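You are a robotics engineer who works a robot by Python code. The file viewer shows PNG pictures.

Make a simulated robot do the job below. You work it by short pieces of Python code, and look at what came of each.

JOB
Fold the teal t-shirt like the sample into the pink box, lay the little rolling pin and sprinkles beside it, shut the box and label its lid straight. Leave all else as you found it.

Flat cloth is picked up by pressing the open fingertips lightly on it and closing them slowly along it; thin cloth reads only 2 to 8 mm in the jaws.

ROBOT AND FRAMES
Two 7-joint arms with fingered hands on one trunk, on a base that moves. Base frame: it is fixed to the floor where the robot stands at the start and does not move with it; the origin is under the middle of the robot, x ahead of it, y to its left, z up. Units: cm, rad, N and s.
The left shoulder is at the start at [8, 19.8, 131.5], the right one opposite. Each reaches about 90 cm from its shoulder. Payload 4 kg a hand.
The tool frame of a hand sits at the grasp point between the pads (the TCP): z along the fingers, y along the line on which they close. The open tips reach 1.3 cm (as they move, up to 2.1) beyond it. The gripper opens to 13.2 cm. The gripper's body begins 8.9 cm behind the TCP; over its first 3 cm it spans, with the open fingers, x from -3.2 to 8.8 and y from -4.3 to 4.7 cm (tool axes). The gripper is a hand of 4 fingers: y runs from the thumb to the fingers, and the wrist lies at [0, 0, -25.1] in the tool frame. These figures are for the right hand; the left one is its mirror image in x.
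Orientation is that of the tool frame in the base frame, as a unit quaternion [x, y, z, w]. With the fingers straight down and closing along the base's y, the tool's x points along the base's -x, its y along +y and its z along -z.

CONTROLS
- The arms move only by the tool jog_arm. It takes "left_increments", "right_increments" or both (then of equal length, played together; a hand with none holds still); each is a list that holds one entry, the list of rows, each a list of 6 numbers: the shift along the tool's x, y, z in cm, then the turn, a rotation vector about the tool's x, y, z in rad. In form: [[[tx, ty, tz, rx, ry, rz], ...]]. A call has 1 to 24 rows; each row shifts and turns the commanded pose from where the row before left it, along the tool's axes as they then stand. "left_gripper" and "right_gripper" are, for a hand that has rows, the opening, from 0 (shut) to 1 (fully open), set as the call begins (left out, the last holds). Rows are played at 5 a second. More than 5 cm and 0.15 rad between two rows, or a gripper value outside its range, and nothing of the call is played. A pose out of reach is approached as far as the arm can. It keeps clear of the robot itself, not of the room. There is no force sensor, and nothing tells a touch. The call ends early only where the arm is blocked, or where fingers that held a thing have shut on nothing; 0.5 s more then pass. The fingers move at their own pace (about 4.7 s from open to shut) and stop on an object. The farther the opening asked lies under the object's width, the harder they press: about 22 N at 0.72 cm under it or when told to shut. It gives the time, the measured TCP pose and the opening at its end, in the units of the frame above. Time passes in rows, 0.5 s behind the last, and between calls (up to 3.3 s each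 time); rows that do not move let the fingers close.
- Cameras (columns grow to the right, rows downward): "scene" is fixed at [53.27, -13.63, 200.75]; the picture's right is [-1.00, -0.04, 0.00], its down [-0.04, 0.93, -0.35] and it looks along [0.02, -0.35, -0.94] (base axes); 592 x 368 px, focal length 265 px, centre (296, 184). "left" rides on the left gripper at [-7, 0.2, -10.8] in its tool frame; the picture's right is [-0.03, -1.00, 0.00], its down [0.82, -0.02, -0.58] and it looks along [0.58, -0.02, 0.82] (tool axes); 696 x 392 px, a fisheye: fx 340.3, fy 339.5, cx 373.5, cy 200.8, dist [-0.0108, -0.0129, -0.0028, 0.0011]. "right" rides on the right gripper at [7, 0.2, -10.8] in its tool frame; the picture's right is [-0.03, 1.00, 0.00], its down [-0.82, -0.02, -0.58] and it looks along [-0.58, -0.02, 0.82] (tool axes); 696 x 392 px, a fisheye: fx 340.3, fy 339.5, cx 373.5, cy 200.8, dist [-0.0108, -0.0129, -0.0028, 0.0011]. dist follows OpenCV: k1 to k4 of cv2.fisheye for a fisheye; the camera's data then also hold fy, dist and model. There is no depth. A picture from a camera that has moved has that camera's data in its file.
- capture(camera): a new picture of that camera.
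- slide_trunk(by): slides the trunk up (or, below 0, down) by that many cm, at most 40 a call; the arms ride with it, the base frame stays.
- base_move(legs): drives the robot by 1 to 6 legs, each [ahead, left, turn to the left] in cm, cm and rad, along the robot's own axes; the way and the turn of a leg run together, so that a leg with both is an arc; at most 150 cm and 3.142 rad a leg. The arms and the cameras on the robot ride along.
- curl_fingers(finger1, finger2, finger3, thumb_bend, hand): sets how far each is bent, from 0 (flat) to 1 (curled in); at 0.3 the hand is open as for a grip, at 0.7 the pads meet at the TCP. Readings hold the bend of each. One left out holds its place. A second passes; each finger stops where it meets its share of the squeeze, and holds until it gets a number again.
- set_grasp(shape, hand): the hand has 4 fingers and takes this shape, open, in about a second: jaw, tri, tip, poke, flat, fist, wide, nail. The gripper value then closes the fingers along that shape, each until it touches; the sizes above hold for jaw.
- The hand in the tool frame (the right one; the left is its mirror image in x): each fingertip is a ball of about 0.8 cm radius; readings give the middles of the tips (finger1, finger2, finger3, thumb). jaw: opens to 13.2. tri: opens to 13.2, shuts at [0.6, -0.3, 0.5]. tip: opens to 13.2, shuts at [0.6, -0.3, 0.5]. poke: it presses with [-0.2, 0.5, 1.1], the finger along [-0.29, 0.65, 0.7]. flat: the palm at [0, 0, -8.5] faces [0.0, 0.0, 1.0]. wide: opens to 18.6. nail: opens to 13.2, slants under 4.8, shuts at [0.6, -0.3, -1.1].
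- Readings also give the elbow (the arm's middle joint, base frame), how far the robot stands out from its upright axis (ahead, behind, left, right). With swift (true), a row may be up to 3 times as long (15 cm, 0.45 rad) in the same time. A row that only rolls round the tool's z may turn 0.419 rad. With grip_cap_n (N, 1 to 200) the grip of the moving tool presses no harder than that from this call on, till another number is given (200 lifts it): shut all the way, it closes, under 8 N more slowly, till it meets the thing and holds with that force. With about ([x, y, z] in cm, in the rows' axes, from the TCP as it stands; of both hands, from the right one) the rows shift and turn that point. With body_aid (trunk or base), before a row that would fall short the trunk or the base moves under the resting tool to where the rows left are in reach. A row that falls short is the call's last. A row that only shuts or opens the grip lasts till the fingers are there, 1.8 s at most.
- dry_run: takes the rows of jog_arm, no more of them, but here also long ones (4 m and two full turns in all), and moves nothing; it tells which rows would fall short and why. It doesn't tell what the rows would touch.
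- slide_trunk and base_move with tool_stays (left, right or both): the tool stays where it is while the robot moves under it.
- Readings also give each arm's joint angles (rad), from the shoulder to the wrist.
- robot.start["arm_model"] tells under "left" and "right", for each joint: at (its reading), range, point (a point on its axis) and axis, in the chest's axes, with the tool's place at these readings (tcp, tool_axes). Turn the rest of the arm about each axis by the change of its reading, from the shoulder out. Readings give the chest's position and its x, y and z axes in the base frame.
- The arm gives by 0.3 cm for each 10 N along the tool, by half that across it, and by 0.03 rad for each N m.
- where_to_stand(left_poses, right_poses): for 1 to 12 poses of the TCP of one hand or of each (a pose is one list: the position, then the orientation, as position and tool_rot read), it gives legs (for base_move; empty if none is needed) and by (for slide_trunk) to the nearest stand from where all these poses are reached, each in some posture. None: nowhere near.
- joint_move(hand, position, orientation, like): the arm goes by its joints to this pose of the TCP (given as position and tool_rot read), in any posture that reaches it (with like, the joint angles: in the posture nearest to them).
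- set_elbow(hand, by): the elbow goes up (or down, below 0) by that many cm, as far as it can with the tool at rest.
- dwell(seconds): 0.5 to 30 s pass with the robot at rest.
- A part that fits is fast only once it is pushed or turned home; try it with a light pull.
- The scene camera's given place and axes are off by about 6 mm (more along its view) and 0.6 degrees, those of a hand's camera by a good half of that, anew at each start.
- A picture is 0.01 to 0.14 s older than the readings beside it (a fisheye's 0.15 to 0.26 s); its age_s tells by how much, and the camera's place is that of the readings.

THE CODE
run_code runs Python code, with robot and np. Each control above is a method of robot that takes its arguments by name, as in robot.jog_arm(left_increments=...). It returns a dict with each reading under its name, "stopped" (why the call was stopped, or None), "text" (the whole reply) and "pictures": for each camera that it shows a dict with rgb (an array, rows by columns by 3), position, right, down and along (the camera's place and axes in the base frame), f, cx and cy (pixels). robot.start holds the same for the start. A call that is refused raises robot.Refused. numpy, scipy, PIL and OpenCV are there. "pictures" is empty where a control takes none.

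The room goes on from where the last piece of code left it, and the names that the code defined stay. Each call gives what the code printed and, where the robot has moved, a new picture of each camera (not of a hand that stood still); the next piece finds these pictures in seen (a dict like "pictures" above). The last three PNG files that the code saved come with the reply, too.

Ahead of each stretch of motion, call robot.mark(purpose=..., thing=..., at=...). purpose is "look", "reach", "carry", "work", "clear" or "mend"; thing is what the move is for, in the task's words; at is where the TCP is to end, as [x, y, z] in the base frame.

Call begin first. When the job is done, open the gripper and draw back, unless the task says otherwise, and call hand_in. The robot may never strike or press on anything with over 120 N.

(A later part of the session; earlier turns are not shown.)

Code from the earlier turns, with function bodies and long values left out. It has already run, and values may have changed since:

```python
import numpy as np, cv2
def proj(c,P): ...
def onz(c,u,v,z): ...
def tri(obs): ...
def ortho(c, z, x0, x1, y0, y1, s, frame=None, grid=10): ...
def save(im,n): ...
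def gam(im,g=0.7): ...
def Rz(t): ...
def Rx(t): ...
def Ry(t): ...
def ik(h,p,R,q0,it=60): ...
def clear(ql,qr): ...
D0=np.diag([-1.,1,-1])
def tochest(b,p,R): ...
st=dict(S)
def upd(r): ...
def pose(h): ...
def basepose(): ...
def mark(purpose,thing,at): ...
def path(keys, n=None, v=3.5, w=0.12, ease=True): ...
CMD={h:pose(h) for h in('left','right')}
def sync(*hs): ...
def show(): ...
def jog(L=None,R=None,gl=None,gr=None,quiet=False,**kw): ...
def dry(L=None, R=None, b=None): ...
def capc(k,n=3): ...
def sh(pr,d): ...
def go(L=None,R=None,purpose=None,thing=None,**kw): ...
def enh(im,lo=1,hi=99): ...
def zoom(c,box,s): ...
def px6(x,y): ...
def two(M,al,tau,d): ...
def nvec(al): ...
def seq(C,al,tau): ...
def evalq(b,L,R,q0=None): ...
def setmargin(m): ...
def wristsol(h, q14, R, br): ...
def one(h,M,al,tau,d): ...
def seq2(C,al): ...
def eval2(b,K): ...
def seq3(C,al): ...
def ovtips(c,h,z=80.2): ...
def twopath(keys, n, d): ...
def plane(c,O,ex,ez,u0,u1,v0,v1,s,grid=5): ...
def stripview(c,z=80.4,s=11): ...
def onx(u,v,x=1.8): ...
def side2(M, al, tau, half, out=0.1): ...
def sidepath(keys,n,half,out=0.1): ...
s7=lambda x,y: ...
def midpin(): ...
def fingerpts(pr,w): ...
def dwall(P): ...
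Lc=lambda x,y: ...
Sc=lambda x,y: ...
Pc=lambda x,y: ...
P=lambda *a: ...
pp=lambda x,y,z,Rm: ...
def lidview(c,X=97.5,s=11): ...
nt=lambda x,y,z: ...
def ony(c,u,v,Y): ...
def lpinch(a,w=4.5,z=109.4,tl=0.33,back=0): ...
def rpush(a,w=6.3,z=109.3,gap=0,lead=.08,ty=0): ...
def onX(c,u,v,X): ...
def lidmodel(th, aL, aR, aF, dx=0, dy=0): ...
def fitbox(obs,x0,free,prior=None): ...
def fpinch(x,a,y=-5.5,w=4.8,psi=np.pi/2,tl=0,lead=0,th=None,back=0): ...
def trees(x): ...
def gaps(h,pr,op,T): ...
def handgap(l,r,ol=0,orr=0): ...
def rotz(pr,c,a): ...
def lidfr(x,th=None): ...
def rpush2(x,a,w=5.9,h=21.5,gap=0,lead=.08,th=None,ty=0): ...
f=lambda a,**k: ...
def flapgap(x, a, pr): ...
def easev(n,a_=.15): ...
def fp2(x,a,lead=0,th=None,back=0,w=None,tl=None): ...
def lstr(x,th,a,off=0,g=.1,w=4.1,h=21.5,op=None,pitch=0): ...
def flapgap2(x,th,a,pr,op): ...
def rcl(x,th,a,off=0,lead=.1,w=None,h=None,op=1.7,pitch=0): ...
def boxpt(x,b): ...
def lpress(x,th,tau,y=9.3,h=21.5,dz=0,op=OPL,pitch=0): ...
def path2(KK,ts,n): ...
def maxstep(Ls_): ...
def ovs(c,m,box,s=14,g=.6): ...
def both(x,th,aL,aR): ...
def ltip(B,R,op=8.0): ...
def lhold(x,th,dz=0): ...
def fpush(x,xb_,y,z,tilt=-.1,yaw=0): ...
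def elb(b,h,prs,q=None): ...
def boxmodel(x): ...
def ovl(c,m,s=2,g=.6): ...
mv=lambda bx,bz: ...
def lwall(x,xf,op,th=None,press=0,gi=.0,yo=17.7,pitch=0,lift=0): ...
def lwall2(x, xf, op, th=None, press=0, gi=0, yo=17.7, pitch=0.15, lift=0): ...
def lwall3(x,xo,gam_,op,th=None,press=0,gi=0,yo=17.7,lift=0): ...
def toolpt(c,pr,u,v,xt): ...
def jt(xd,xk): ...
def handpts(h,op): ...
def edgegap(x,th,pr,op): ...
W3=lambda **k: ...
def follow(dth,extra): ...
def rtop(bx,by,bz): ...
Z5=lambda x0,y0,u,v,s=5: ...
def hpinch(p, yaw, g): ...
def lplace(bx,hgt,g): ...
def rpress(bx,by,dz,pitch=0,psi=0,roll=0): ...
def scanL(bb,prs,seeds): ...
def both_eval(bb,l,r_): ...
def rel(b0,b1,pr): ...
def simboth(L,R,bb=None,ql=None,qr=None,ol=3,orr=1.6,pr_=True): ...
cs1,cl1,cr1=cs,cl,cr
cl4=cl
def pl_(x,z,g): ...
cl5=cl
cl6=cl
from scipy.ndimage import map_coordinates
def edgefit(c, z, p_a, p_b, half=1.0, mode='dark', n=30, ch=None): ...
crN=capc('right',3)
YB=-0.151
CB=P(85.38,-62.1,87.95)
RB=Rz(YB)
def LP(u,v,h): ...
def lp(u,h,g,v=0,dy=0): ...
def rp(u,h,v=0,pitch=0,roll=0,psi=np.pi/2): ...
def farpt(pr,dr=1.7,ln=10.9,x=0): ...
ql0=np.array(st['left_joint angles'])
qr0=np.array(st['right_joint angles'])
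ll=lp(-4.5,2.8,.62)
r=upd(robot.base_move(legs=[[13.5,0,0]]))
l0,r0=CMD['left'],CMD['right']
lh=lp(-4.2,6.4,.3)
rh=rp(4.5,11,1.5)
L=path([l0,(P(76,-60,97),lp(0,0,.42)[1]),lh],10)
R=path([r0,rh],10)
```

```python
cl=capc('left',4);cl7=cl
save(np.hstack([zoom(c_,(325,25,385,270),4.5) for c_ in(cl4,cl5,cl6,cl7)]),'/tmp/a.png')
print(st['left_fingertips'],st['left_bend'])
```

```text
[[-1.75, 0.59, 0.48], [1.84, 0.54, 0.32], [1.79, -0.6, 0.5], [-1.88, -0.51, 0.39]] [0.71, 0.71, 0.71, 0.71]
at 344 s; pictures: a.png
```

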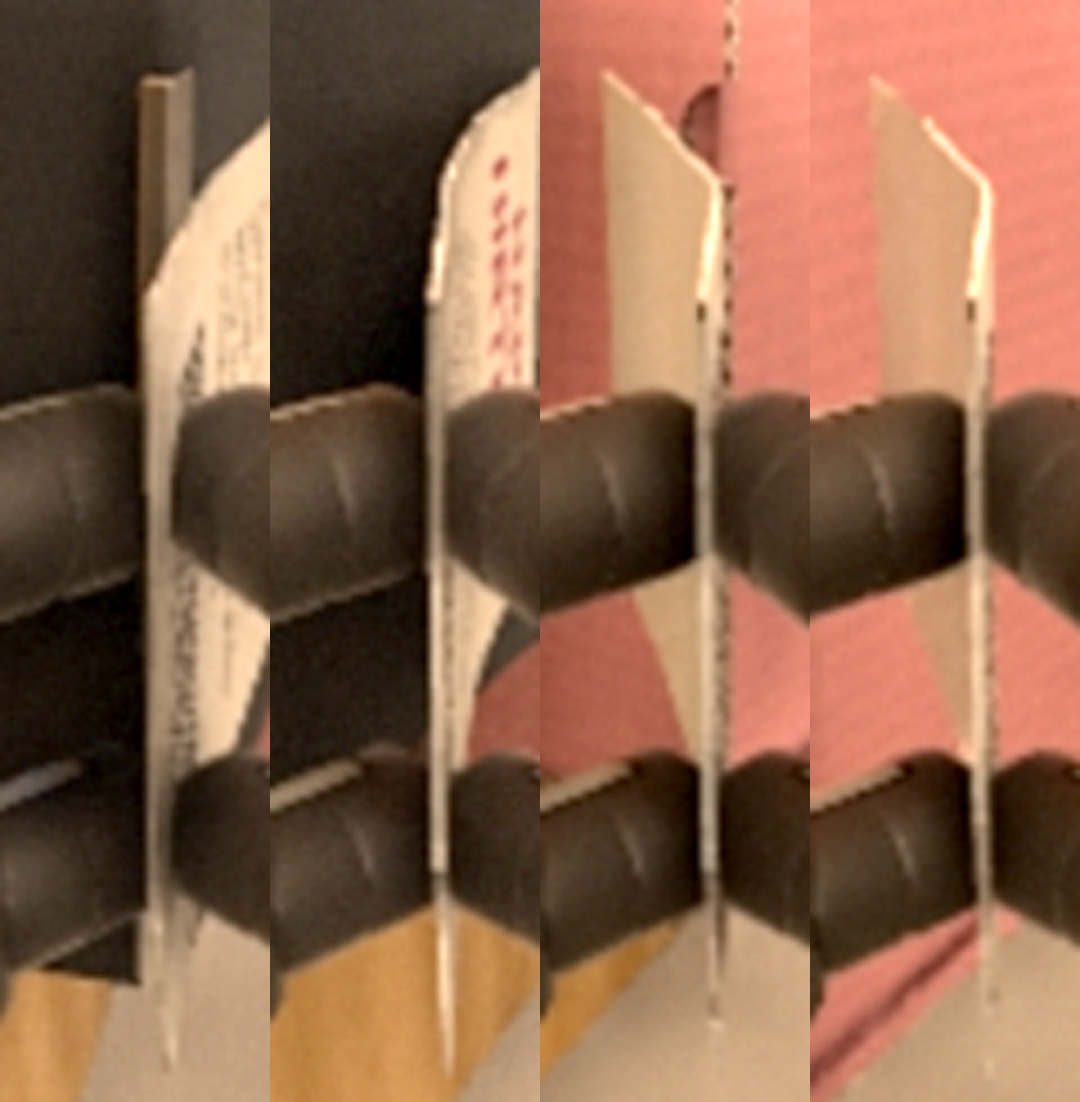

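```python
lh=lp(-3.8,6.4,.3)
L=path([l0,(P(76.2,-60,97),lp(0,0,.42)[1]),lh],10)
mark('carry','label',lh[0])
r=jog(L,R)
cl=capc('left',3);cl8=cl;cr=capc('right',3);cr8=cr;cs=capc('scene',2)
save(gam(cv2.resize(cr['rgb'],None,fx=2,fy=2,interpolation=cv2.INTER_CUBIC)),'/tmp/a.png')
save(gam(cv2.resize(cl['rgb'],None,fx=2,fy=2,interpolation=cv2.INTER_CUBIC)),'/tmp/b.png')
```

```text
left [ 81.16 -61.49  94.61] err [ 0.01 -0.03  0.11] [ 0.001 -0.003  0.   ] open 0.0 q [-0.89 -0.    0.26  1.29  1.74  0.89  1.06]
right [ 89.97 -61.25 100.28] err [-0.08  0.04 -0.02] [-0.001 -0.002  0.003] open 1.54 q [-0.11  0.56  0.71  0.51  2.35  2.22 -0.52]
t 347.0 base [ 2.5030e+01 -4.8450e+01  1.0000e-02  1.3863e+02] stopped None
at 347 s; pictures: scene, right, left, a.png, b.png
```

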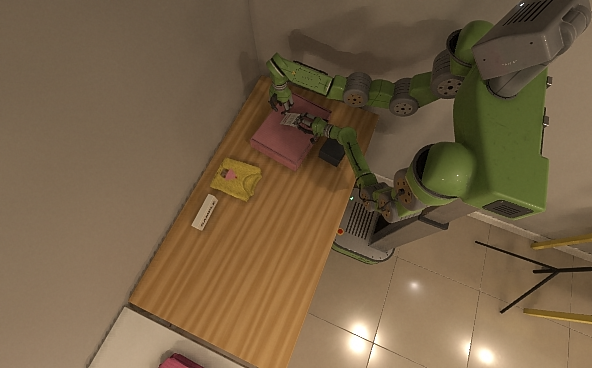

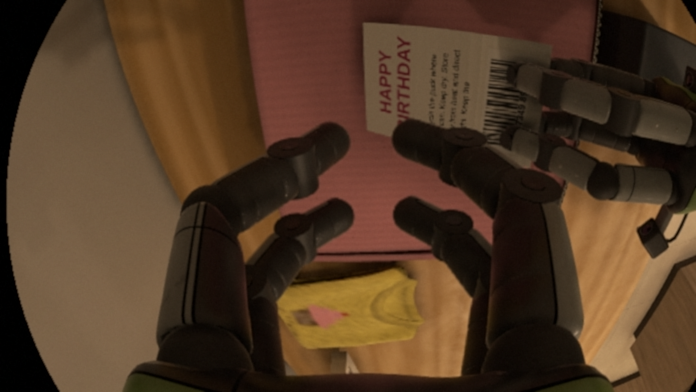

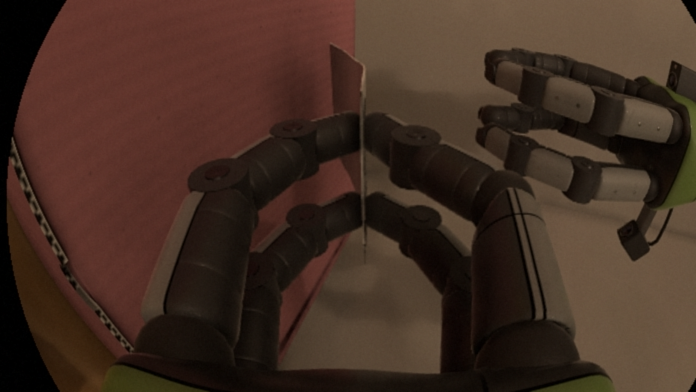

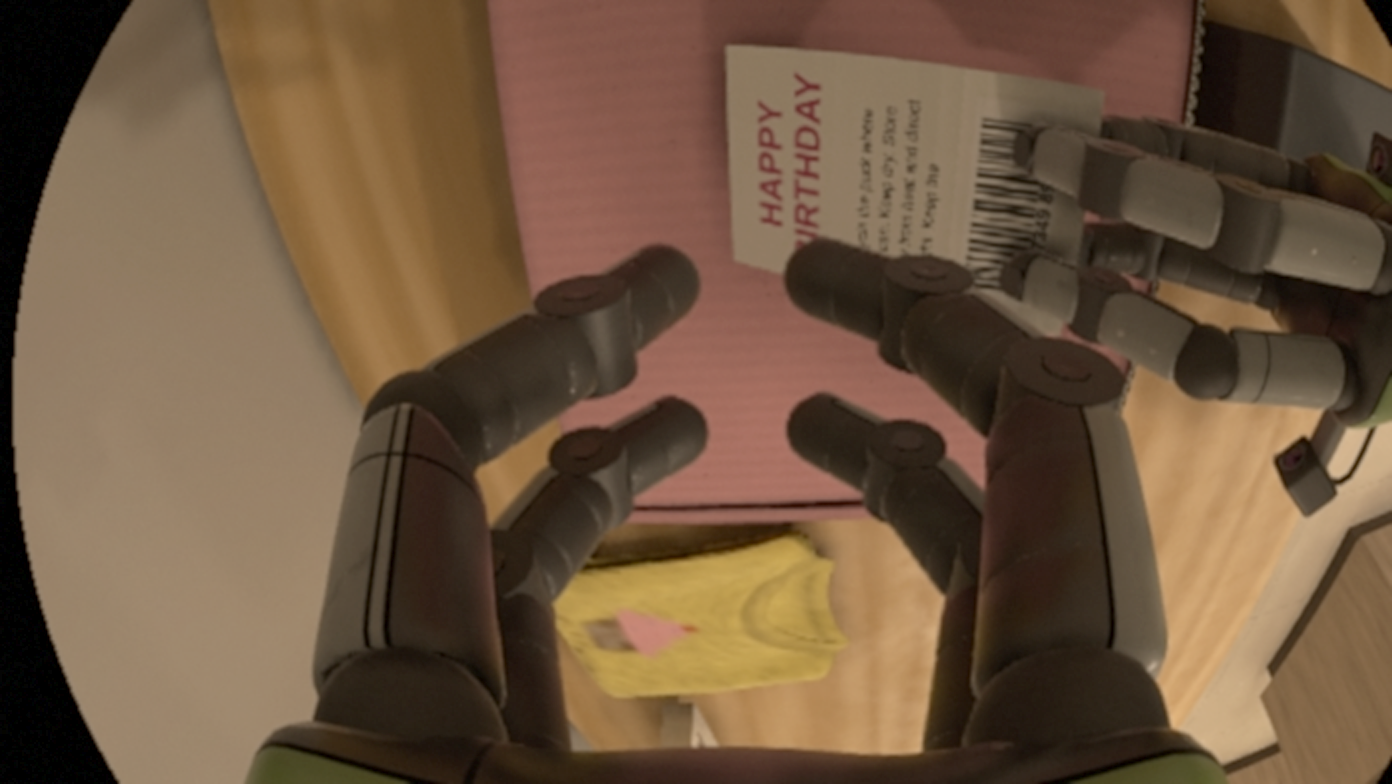

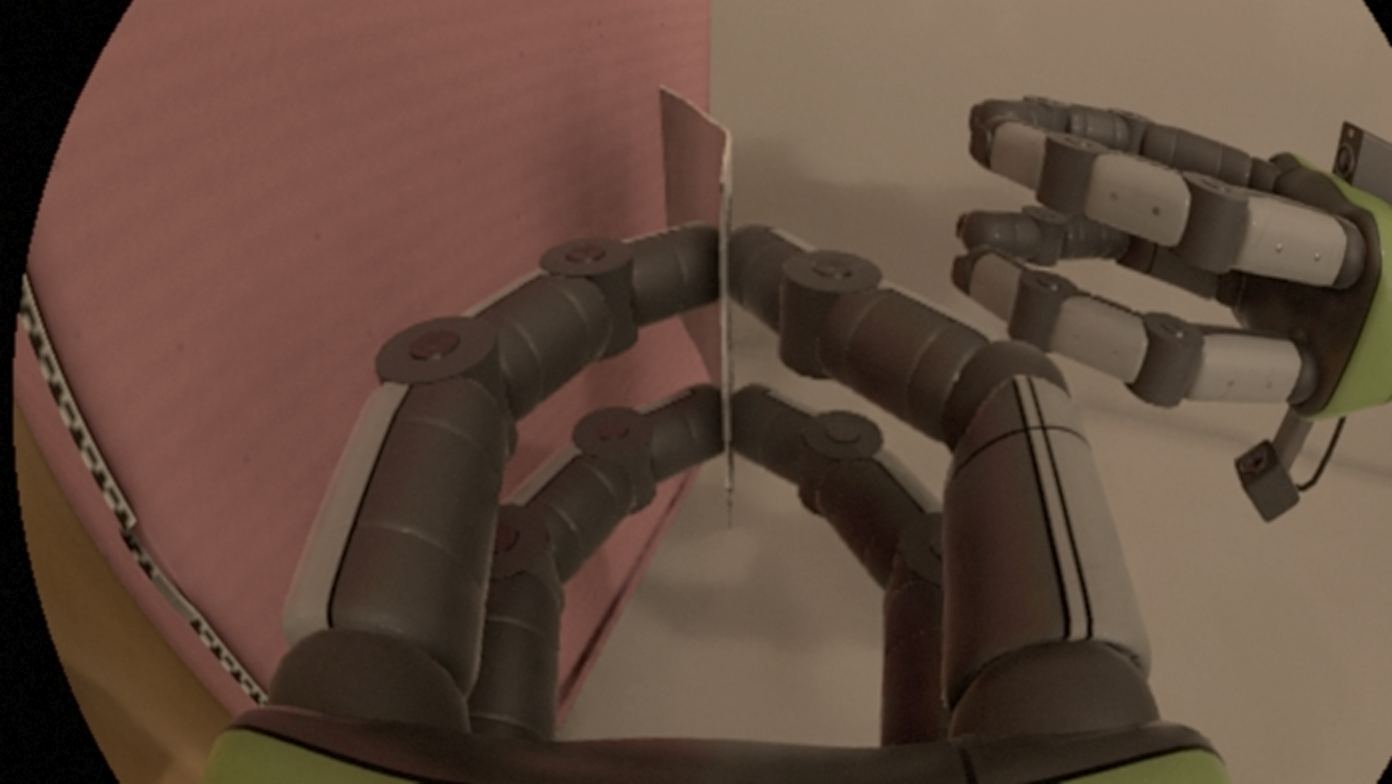

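```python
def tl(p): return (RB.T@(np.array(p)-CB)).round(2)
FL=tri([(cr8,366.9,129.8),(cl8,329.8,43.2)]);NL=tri([(cr8,530.3,167.8),(cl8,361,91.3)]);NR=tri([(cr8,551.3,45),(cl8,364.8,262)])
for n_,t in(('FL',FL),('NL',NL),('NR',NR)): print(n_,tl(t[0]),t[1])
zf=FL[0][2];FRp=onz(cr8,362.8,22.2,zf);print('FR',tl(FRp),'width',np.linalg.norm(FRp-FL[0]))
a,b=FL[0][:2],FRp[:2]
e1=edgefit(cr8,zf,a+(b-a)*.05,a+(b-a)*.95,half=.4,mode='down',ch=(-1,2,0));print('far edge',e1,e1[1]+np.pi/2)
e2=edgefit(cr8,88.05,LP(13.1,8,0)[:2],LP(13.1,-4.5,0)[:2],half=.8,mode='up',ch=(0,1,-1));print('hinge',e2,e2[1]+np.pi/2,tl(np.r_[e2[0],88]))
e3=edgefit(cr8,87.9,LP(-5,16.85,0)[:2],LP(9,16.85,0)[:2],half=.8);print('left seam',e3,tl(np.r_[e3[0],88]))
pl=pose('left');print('FL in tool',(pl[1].T@(FL[0]-pl[0])).round(2),'pinch',tl(pl[0]+pl[1][:,2]*.5))
print('side yaw',np.arctan2(*(FL[0]-NL[0])[1::-1]),np.arctan2(*(FRp-NR[0])[1::-1]))
u0,v0=(RB.T@CB)[:2]
save(gam(ortho(cr8,zf,u0-16,u0+16,v0-8,v0+20,24,frame=YB,grid=2)),'/tmp/a.png')
```

```text
FL [4.86 3.63 1.47] [np.float64(0.05), np.float64(0.05)]
NL [-5.11  3.74  6.88] [np.float64(0.03), np.float64(0.03)]
NR [-5.02 -3.79  7.05] [np.float64(0.0), np.float64(0.0)]
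FR [ 4.87 -3.9   1.47] width 7.5341990977384246
far edge (array([ 90.24, -62.98]), -1.7197, 0.019, 30) -0.14890367320510345
hinge (array([ 98.43, -63.41]), -1.7226, 0.024, 22) -0.15180367320510335 [13.1   0.67  0.05]
left seam (array([ 91.35, -45.83]), -0.1286, 0.03, 22) [ 3.45 16.98  0.05]
FL in tool [-3.65  2.3  10.24] pinch [-3.78 -0.03  6.51]
side yaw -0.16218083781833031 -0.16253591843985848
at 347 s; pictures: a.png
```

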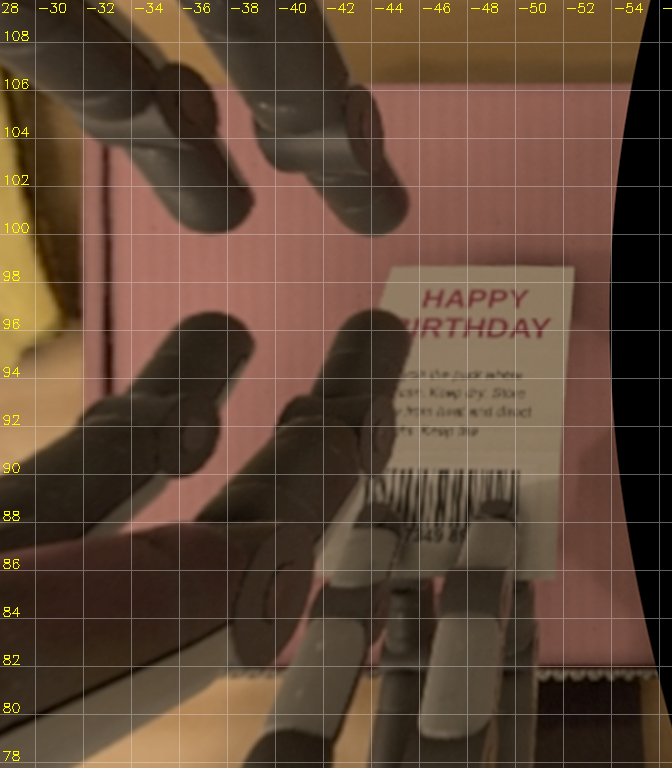

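```python
l0,r0=CMD['left'],CMD['right']
kw=dict(v=.08,dy=.004)
ll=lp(-3.78,2.75,.62,**kw)
L=path([l0,lp(-3.0,5.05,.32,**kw),lp(-3.42,3.85,.48,**kw),ll],12)
R=path([r0,rp(6.3,6,.3),rp(6.4,2.2,0)],12)
simboth(L,R,ol=0)
r=go(L,R,'carry','label') if False else None
d=dry(L,R)
if 'every row' in d['text']:
    mark('carry','label',ll[0]);r=jog(L,R)
    cl=capc('left',3);cl9=cl;cr=capc('right',3);cr9=cr
    save(gam(cv2.resize(cr['rgb'],None,fx=2,fy=2,interpolation=cv2.INTER_CUBIC)),'/tmp/a.png')
    save(gam(cv2.resize(cl['rgb'],None,fx=2,fy=2,interpolation=cv2.INTER_CUBIC)),'/tmp/b.png')
```

```text
0 [ 81.3 -61.5  94.3] [ 90.1 -61.4 100.1] 0.01 0.0 cl 3.6 zmin 91.0 [-0.88  0.02  0.25  1.26  1.75  0.87  1.06] [ 0.49  2.38  2.18 -0.5 ]
1 [ 81.7 -61.5  93.6] [ 90.4 -61.6  99.6] 0.01 0.01 cl 3.5 zmin 90.4 [-0.87  0.04  0.24  1.24  1.75  0.86  1.08] [ 0.49  2.39  2.16 -0.49]
2 [ 82.  -61.5  93. ] [ 90.8 -61.9  98.8] 0.01 0.0 cl 3.6 zmin 89.9 [-0.86  0.05  0.24  1.22  1.77  0.86  1.06] [ 0.48  2.41  2.12 -0.47]
3 [ 81.9 -61.5  92.7] [ 91.1 -62.2  97.9] 0.0 0.0 cl 3.6 zmin 89.7 [-0.86  0.04  0.25  1.22  1.84  0.88  1.  ] [ 0.47  2.44  2.08 -0.45]
4 [ 81.8 -61.5  92.5] [ 91.4 -62.4  97. ] 0.0 0.0 cl 3.7 zmin 89.7 [-0.86  0.04  0.28  1.22  1.9   0.9   0.93] [ 0.47  2.46  2.04 -0.44]
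5 [ 81.7 -61.5  92.3] [ 91.6 -62.6  96.1] 0.0 0.02 cl 3.7 zmin 89.7 [-0.85  0.03  0.3   1.23  1.95  0.92  0.87] [ 0.46  2.48  2.   -0.42]
6 [ 81.6 -61.4  92. ] [ 91.7 -62.8  95.2] 0.0 0.02 cl 3.6 zmin 89.6 [-0.85  0.03  0.31  1.23  2.01  0.95  0.81] [ 0.46  2.5   1.96 -0.4 ]
7 [ 81.5 -61.4  91.8] [ 91.7 -62.9  94.2] 0.0 0.02 cl 3.6 zmin 89.4 [-0.84  0.03  0.33  1.22  2.05  0.98  0.75] [ 0.45  2.52  1.93 -0.39]
8 [ 81.4 -61.4  91.5] [ 91.7 -63.   93.3] 0.0 0.02 cl 3.5 zmin 89.2 [-0.84  0.03  0.34  1.22  2.1   1.01  0.7 ] [ 0.45  2.54  1.89 -0.37]
9 [ 81.3 -61.4  91.2] [ 91.7 -63.   92.3] 0.0 0.0 cl 3.6 zmin 89.1 [-0.83  0.03  0.36  1.21  2.14  1.04  0.65] [ 0.44  2.55  1.85 -0.35]
10 [ 81.3 -61.4  91. ] [ 91.7 -63.1  91.7] 0.02 0.01 cl 3.6 zmin 88.9 [-0.83  0.04  0.37  1.21  2.16  1.06  0.62] [ 0.43  2.57  1.83 -0.34]
11 [ 81.3 -61.4  91. ] [ 91.7 -63.1  91.5] 0.0 0.0 cl 3.6 zmin 88.9 [-0.82  0.04  0.37  1.21  2.17  1.06  0.61] [ 0.43  2.57  1.82 -0.34]
every row is in reach
left [ 81.21 -61.45  91.09] err [-0.04 -0.06  0.1 ] [ 0.001  0.001 -0.004] open 0.0 q [-0.83  0.02  0.38  1.23  2.16  1.08  0.61]
right [ 91.62 -63.08  91.52] err [-0.08 -0.01  0.02] [0.    0.    0.003] open 1.54 q [-0.07  0.73  0.34  0.48  2.54  1.87 -0.36]
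t 349.9 base [ 2.5030e+01 -4.8450e+01  1.0000e-02  1.3863e+02] stopped None
at 350 s; pictures: scene, right, left, a.png, b.png
```

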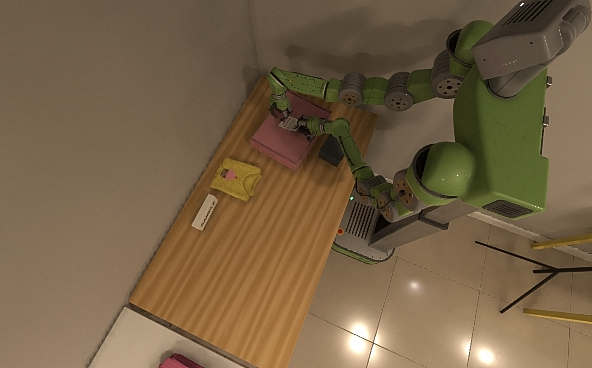

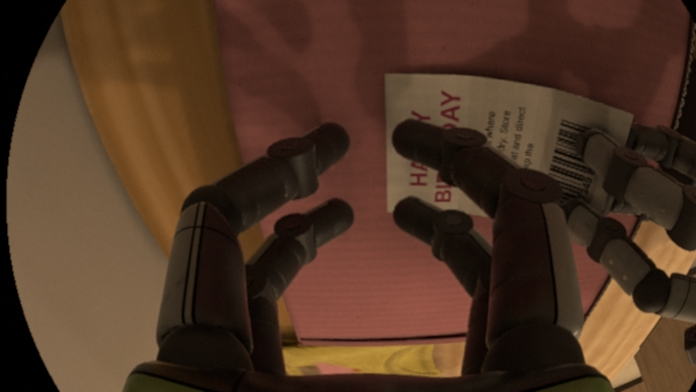

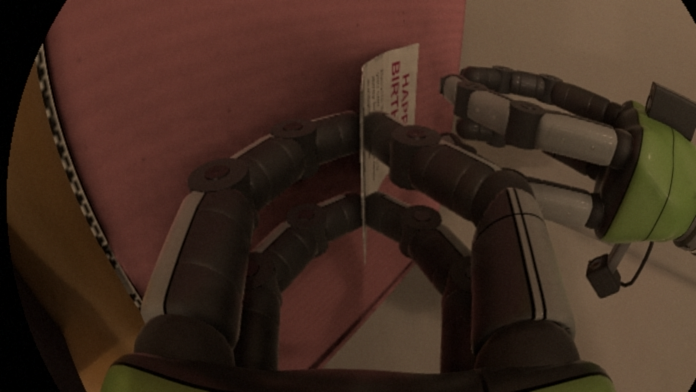

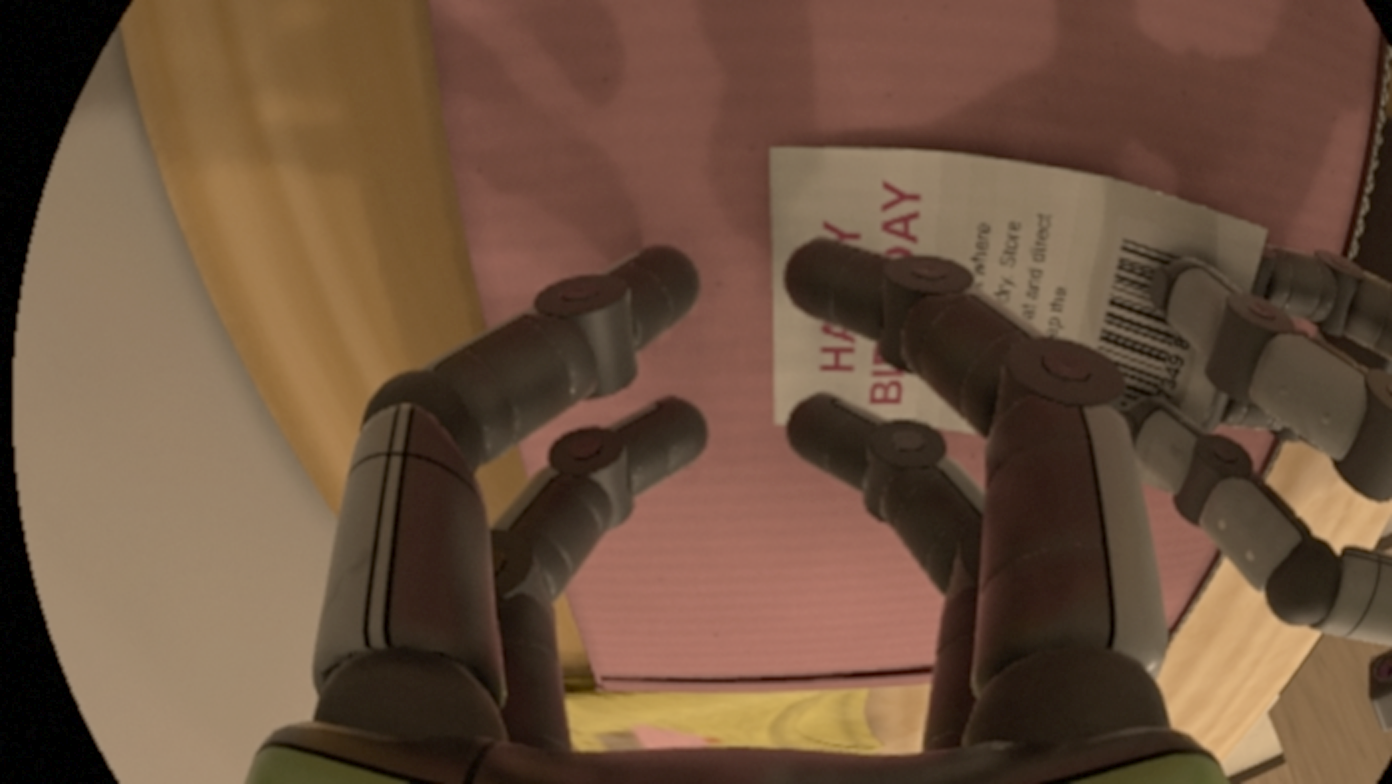

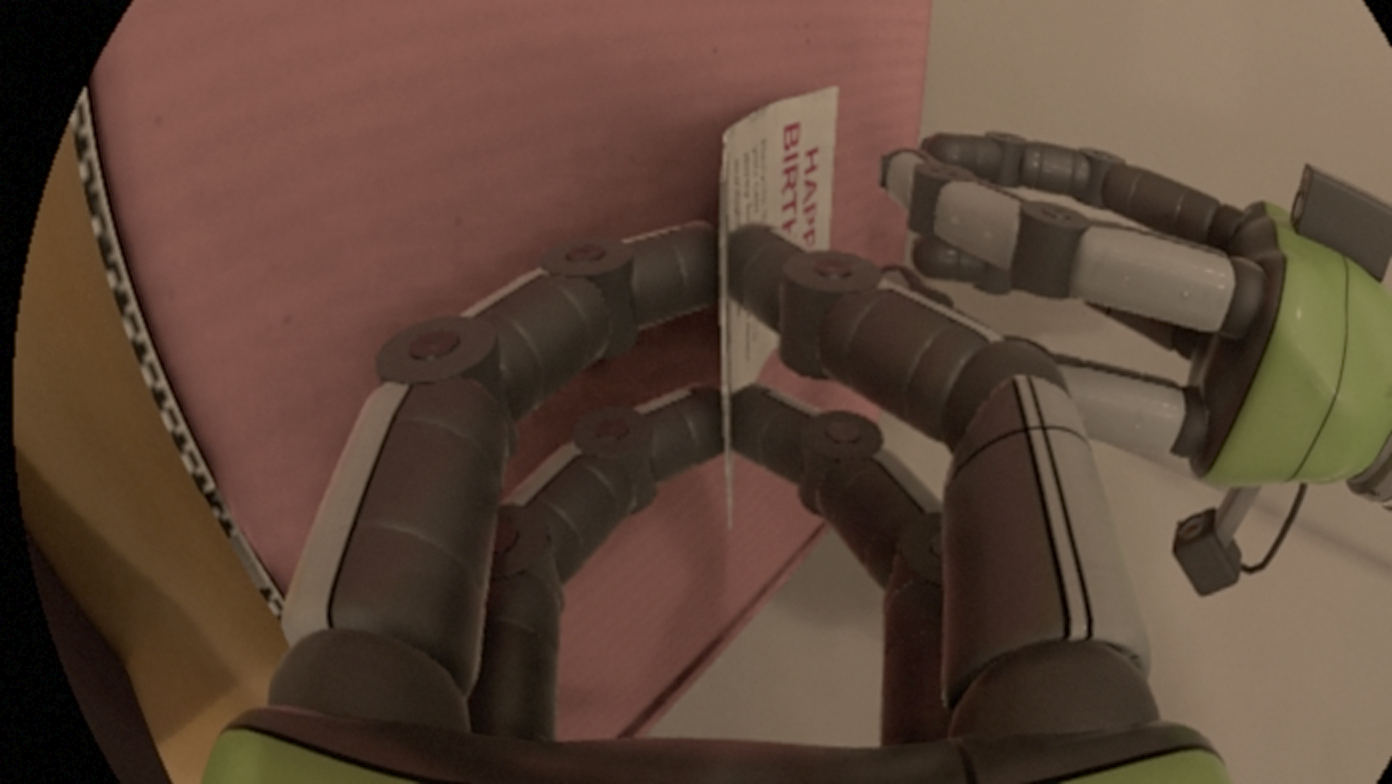

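```python
FL=tri([(cr9,387.6,211.8),(cl9,418.6,42.8)]);print('FL',tl(FL[0]),FL[1])
zf=88.03
a=onz(cr9,387.6,211.8,zf)[:2];b=onz(cr9,384.6,73.2,zf)[:2];print(tl(np.r_[a,88]),tl(np.r_[b,88]))
e1=edgefit(cr9,zf,a+(b-a)*.05,a+(b-a)*.95,half=.2,mode='down',ch=(-1,2,0));print('far edge',e1,e1[1]+np.pi/2)
e2=edgefit(cr9,88.05,LP(13.1,-1,0)[:2],LP(13.1,-7,0)[:2],half=.8,mode='up',ch=(0,1,-1));print('hinge',e2,e2[1]+np.pi/2,tl(np.r_[e2[0],88]))
print('hinge corner',tl(onz(cr9,299,341,88.05)))
save(gam(ortho(cr9,zf,u0-16,u0+16,v0-10,v0+20,24,frame=YB,grid=2)),'/tmp/a.png')
```

```text
FL [ 5.58  3.88 -0.01] [np.float64(0.01), np.float64(0.01)]
[5.58 3.81 0.05] [ 5.66 -3.75  0.05]
far edge (array([ 90.97, -62.92]), -1.7148, 0.014, 30) -0.14400367320510354
hinge (array([ 97.7 , -68.02]), -1.7228, 0.01, 30) -0.15200367320510355 [13.07 -4.    0.05]
hinge corner [12.97 17.31  0.1 ]
at 350 s; pictures: a.png
```

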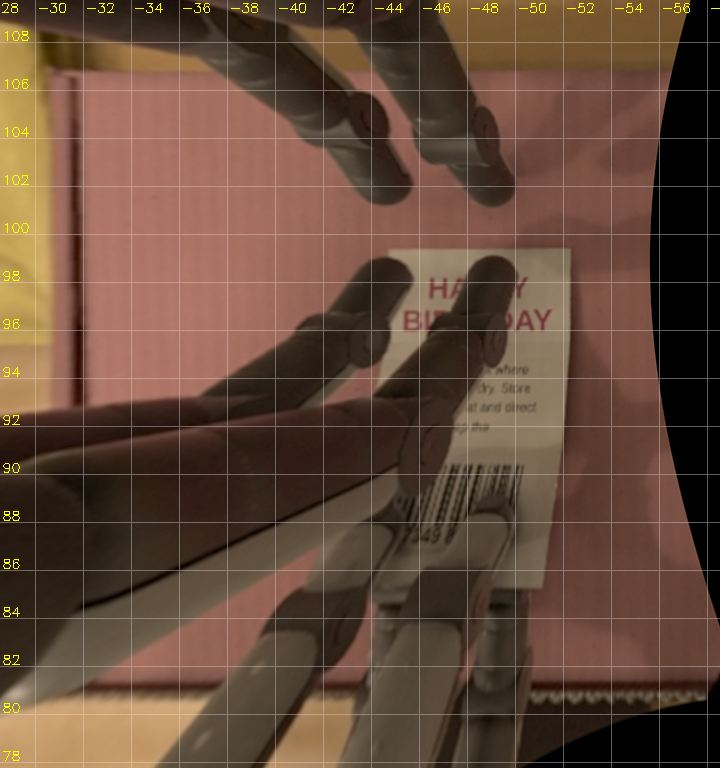

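```python
R=path([CMD['right'],rp(6.3,.6),rp(6.3,-.45)],5)
R=R+[R[-1]]
r=go(None,R,'work','label')
print(st['right_fingertips'])
cl=capc('left',2);cr=capc('right',2)
save(np.vstack([gam(cl['rgb']),gam(cr['rgb'])]),'/tmp/a.png')
```

```text
every row is in reach
left [ 81.27 -61.41  91.12] err [ 0.02 -0.01  0.13] [ 0.003 -0.004 -0.004] open 0.0 q [-0.83  0.02  0.38  1.22  2.16  1.07  0.61]
right [ 91.72 -62.99  89.39] err [0.11 0.06 0.54] [ 0.002 -0.004  0.003] open 1.6 q [-0.07  0.79  0.24  0.44  2.6   1.76 -0.31]
t 351.6 base [ 2.5030e+01 -4.8450e+01  1.0000e-02  1.3864e+02] stopped None
[[1.8, 1.6, 0.47], [-1.77, 1.48, 0.5], [-1.79, -1.57, 0.51], [1.76, -1.51, 0.55]]
at 352 s; pictures: scene, right, a.png
```

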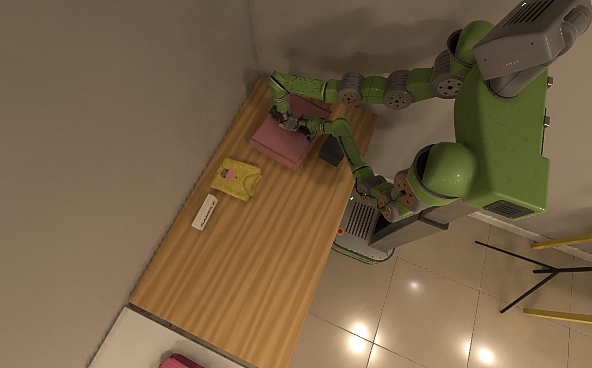

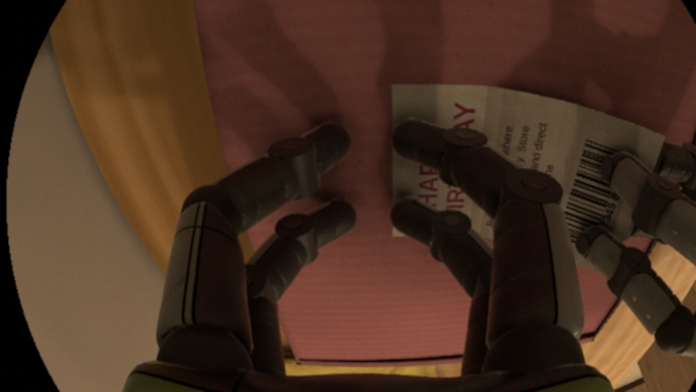

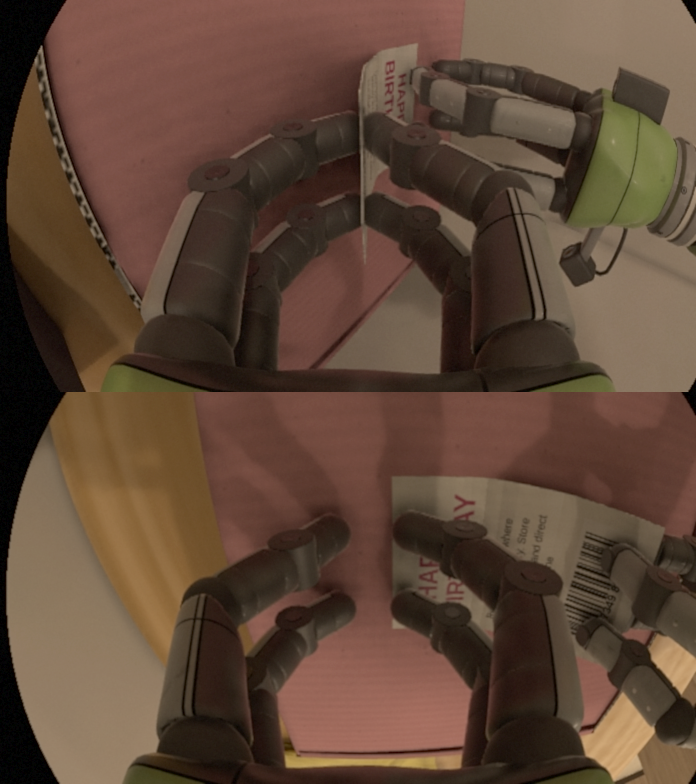

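```python
l0=CMD['left']
La=[sh(l0,(0,0,.1)),sh(l0,(0,0,.25)),sh(l0,(0,0,.35))]
pin=lp(-7.5,1.5,.9,v=11.5)
Lb=path([La[-1],lp(-6.3,3.4,.66,v=.1),lp(-8.6,4.2,.72,v=1.5),lp(-8.6,4.6,.82,v=7.5),lp(-7.6,2.9,.9,v=11.3),pin],16)
L=La+Lb
print(maxstep([l0]+L))
ql,qr=simboth(L,[CMD['right']],ol=1.65)
for u in(4,0,-4,-5.5):
    q,e=ik('right',*tochest(basepose(),*rp(u,0)),qr,80);print(u,round(e,2),round(clear(ql,q),1),handgap(pin,rp(u,0),1.65,1.6),q.round(2))
dry(L,None)
```

```text
(0.02852648737513705, np.float64(1.5688976673954682))
0 [ 81.3 -61.4  91.1] [ 91.6 -63.   88.8] 0.01 0.01 cl 3.5 zmin 88.4 [-0.82  0.04  0.37  1.21  2.17  1.07  0.61] [ 0.39  2.63  1.7  -0.28]
1 [ 81.3 -61.4  91.2] [ 91.6 -63.   88.8] 0.0 0.01 cl 3.5 zmin 88.5 [-0.82  0.03  0.38  1.21  2.17  1.07  0.6 ] [ 0.39  2.63  1.7  -0.28]
2 [ 81.3 -61.4  91.3] [ 91.6 -63.   88.8] 0.0 0.01 cl 3.5 zmin 88.6 [-0.82  0.03  0.38  1.21  2.17  1.07  0.6 ] [ 0.39  2.63  1.7  -0.28]
3 [ 81.  -61.4  91.4] [ 91.6 -63.   88.8] 0.0 0.01 cl 3.7 zmin 88.6 [-0.83  0.03  0.38  1.22  2.17  1.08  0.6 ] [ 0.39  2.63  1.7  -0.28]
4 [ 80.4 -61.3  91.4] [ 91.6 -63.   88.8] 0.0 0.01 cl 4.4 zmin 88.7 [-0.83  0.01  0.39  1.24  2.17  1.1   0.58] [ 0.39  2.63  1.7  -0.28]
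5 [ 79.4 -61.2  91.5] [ 91.6 -63.   88.8] 0.01 0.01 cl 5.4 zmin 88.9 [-0.85 -0.02  0.41  1.27  2.18  1.14  0.55] [ 0.39  2.63  1.7  -0.28]
6 [ 78.2 -60.7  91.8] [ 91.6 -63.   88.8] 0.0 0.01 cl 5.5 zmin 89.2 [-0.85 -0.06  0.44  1.31  2.19  1.19  0.51] [ 0.39  2.63  1.7  -0.28]
7 [ 77.  -59.9  92.3] [ 91.6 -63.   88.8] 0.0 0.01 cl 5.2 zmin 89.8 [-0.85 -0.11  0.48  1.36  2.2   1.25  0.46] [ 0.39  2.63  1.7  -0.28]
8 [ 76.7 -58.9  92.5] [ 91.6 -63.   88.8] 0.0 0.01 cl 5.1 zmin 90.1 [-0.83 -0.14  0.5   1.38  2.23  1.29  0.4 ] [ 0.39  2.63  1.7  -0.28]
9 [ 76.9 -57.6  92.7] [ 91.6 -63.   88.8] 0.0 0.01 cl 5.3 zmin 90.3 [-0.8  -0.17  0.52  1.41  2.27  1.31  0.35] [ 0.39  2.63  1.7  -0.28]
10 [ 77.1 -56.2  92.8] [ 91.6 -63.   88.8] 0.0 0.01 cl 5.7 zmin 90.5 [-0.77 -0.19  0.54  1.43  2.3   1.32  0.29] [ 0.39  2.63  1.7  -0.28]
11 [ 77.3 -54.8  92.9] [ 91.6 -63.   88.8] 0.0 0.01 cl 6.3 zmin 90.6 [-0.73 -0.21  0.55  1.45  2.34  1.34  0.23] [ 0.39  2.63  1.7  -0.28]
12 [ 77.6 -53.5  92.9] [ 91.6 -63.   88.8] 0.0 0.01 cl 6.9 zmin 90.6 [-0.69 -0.22  0.57  1.46  2.37  1.36  0.18] [ 0.39  2.63  1.7  -0.28]
13 [ 78.1 -52.2  92.7] [ 91.6 -63.   88.8] 0.0 0.01 cl 7.7 zmin 90.5 [-0.64 -0.23  0.58  1.46  2.41  1.37  0.12] [ 0.39  2.63  1.7  -0.28]
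14 [ 78.7 -50.8  92.2] [ 91.6 -63.   88.8] 0.0 0.01 cl 8.8 zmin 90.0 [-0.6  -0.23  0.58  1.45  2.45  1.38  0.07] [ 0.39  2.63  1.7  -0.28]
15 [ 79.2 -49.9  91.5] [ 91.6 -63.   88.8] 0.0 0.01 cl 9.8 zmin 89.3 [-0.56 -0.21  0.57  1.43  2.48  1.38  0.03] [ 0.39  2.63  1.7  -0.28]
16 [ 79.3 -49.6  90.8] [ 91.6 -63.   88.8] 0.01 0.01 cl 10.3 zmin 88.6 [-0.55 -0.21  0.56  1.42  2.49  1.37  0.03] [ 0.39  2.63  1.7  -0.28]
17 [ 79.4 -49.6  90.1] [ 91.6 -63.   88.8] 0.01 0.01 cl 10.8 zmin 87.9 [-0.55 -0.2   0.55  1.41  2.5   1.34  0.04] [ 0.39  2.63  1.7  -0.28]
18 [ 79.4 -49.6  89.8] [ 91.6 -63.   88.8] 0.0 0.01 cl 10.9 zmin 87.6 [-0.55 -0.2   0.54  1.4   2.5   1.33  0.05] [ 0.39  2.63  1.7  -0.28]
4 0.0 9.5 8.1 [-0.08  0.64  0.38  0.51  2.56  1.85 -0.34]
0 0.01 6.9 6.4 [-0.1   0.37  0.59  0.66  2.49  1.99 -0.39]
-4 0.0 5.1 5.9 [-0.12  0.16  0.74  0.79  2.44  2.08 -0.42]
-5.5 0.0 4.7 5.4 [-0.13  0.09  0.78  0.84  2.42  2.11 -0.43]
every row is in reach
at 352 s; pictures: scene
```

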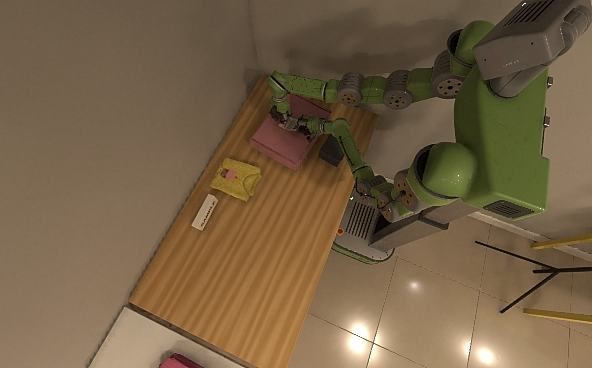

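```python
La=[sh(l0,(0,0,.1)),sh(l0,(0,0,.2)),sh(l0,(0,0,.3)),sh(l0,(0,0,.35))]
L=La+path([La[-1],lp(-6.3,3.3,.65,v=.1),lp(-8.6,4.0,.72,v=1.0)],6)
mark('clear','label',L[-1][0])
r=jog(L,None,gl=.125)
cl=capc('left',2);cr=capc('right',2)
save(np.vstack([gam(cl['rgb']),gam(cr['rgb'])]),'/tmp/a.png')
```

```text
left [ 76.59 -59.74  92.42] err [-0.06  0.02  0.14] [-0.001 -0.005 -0.004] open 1.63 q [-0.86 -0.14  0.49  1.38  2.21  1.28  0.44]
right [ 91.63 -62.92  89.41] err [0.02 0.12 0.56] [-0.001 -0.007  0.001] open 1.54 q [-0.08  0.79  0.24  0.44  2.6   1.76 -0.31]
t 354.8 base [ 2.5030e+01 -4.8450e+01  1.0000e-02  1.3863e+02] stopped None
at 355 s; pictures: scene, left, a.png
```

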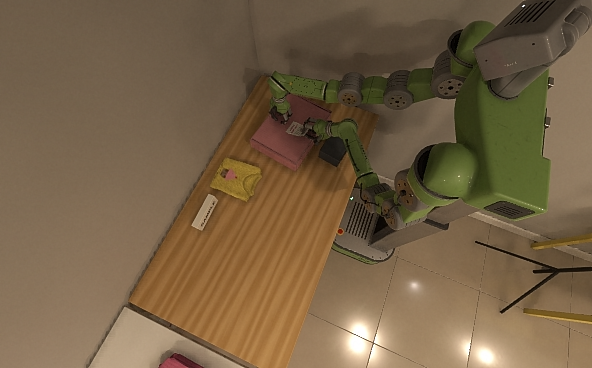

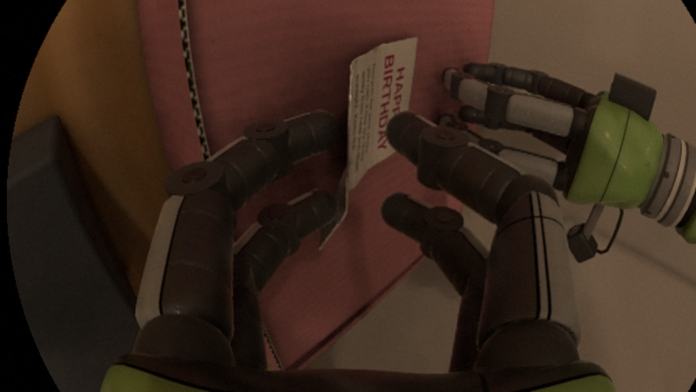

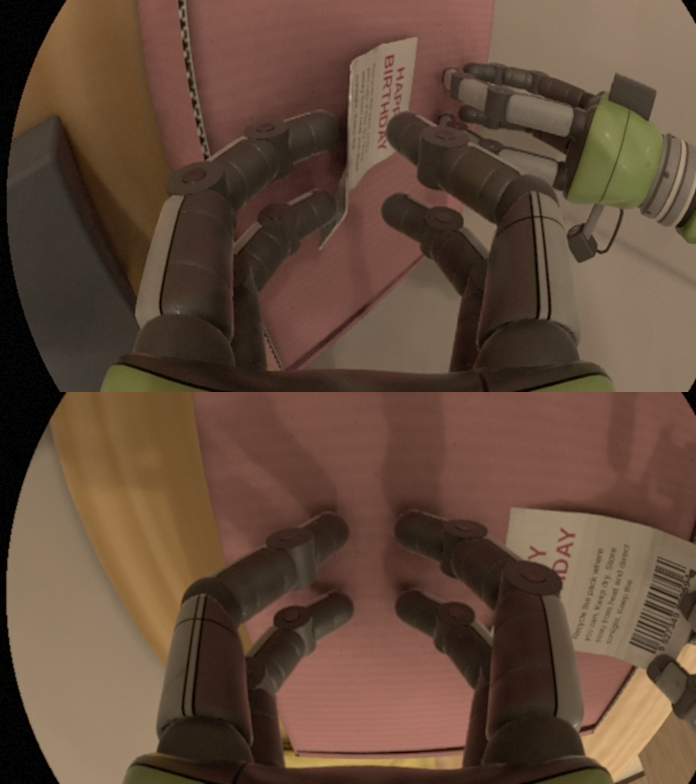

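```python
cl=capc('left',4);cl10=cl;cr=capc('right',4);cr10=cr;cs=capc('scene',3)
save(zoom(cl,(270,20,480,270),5),'/tmp/a.png')
save(zoom(cr,(470,90,696,320),5),'/tmp/b.png')
save(zoom(cs,(260,95,340,160),12),'/tmp/c.png')
print(st['left_fingertips'],st['right_fingertips'])
```

```text
[[-1.77, 1.71, 0.5], [1.85, 1.73, 0.6], [1.83, -1.59, 0.47], [-1.94, -1.71, 0.49]] [[1.89, 1.71, 0.49], [-1.88, 1.72, 0.54], [-1.82, -1.59, 0.46], [1.94, -1.59, 0.53]]
at 355 s; pictures: a.png, b.png, c.png
```

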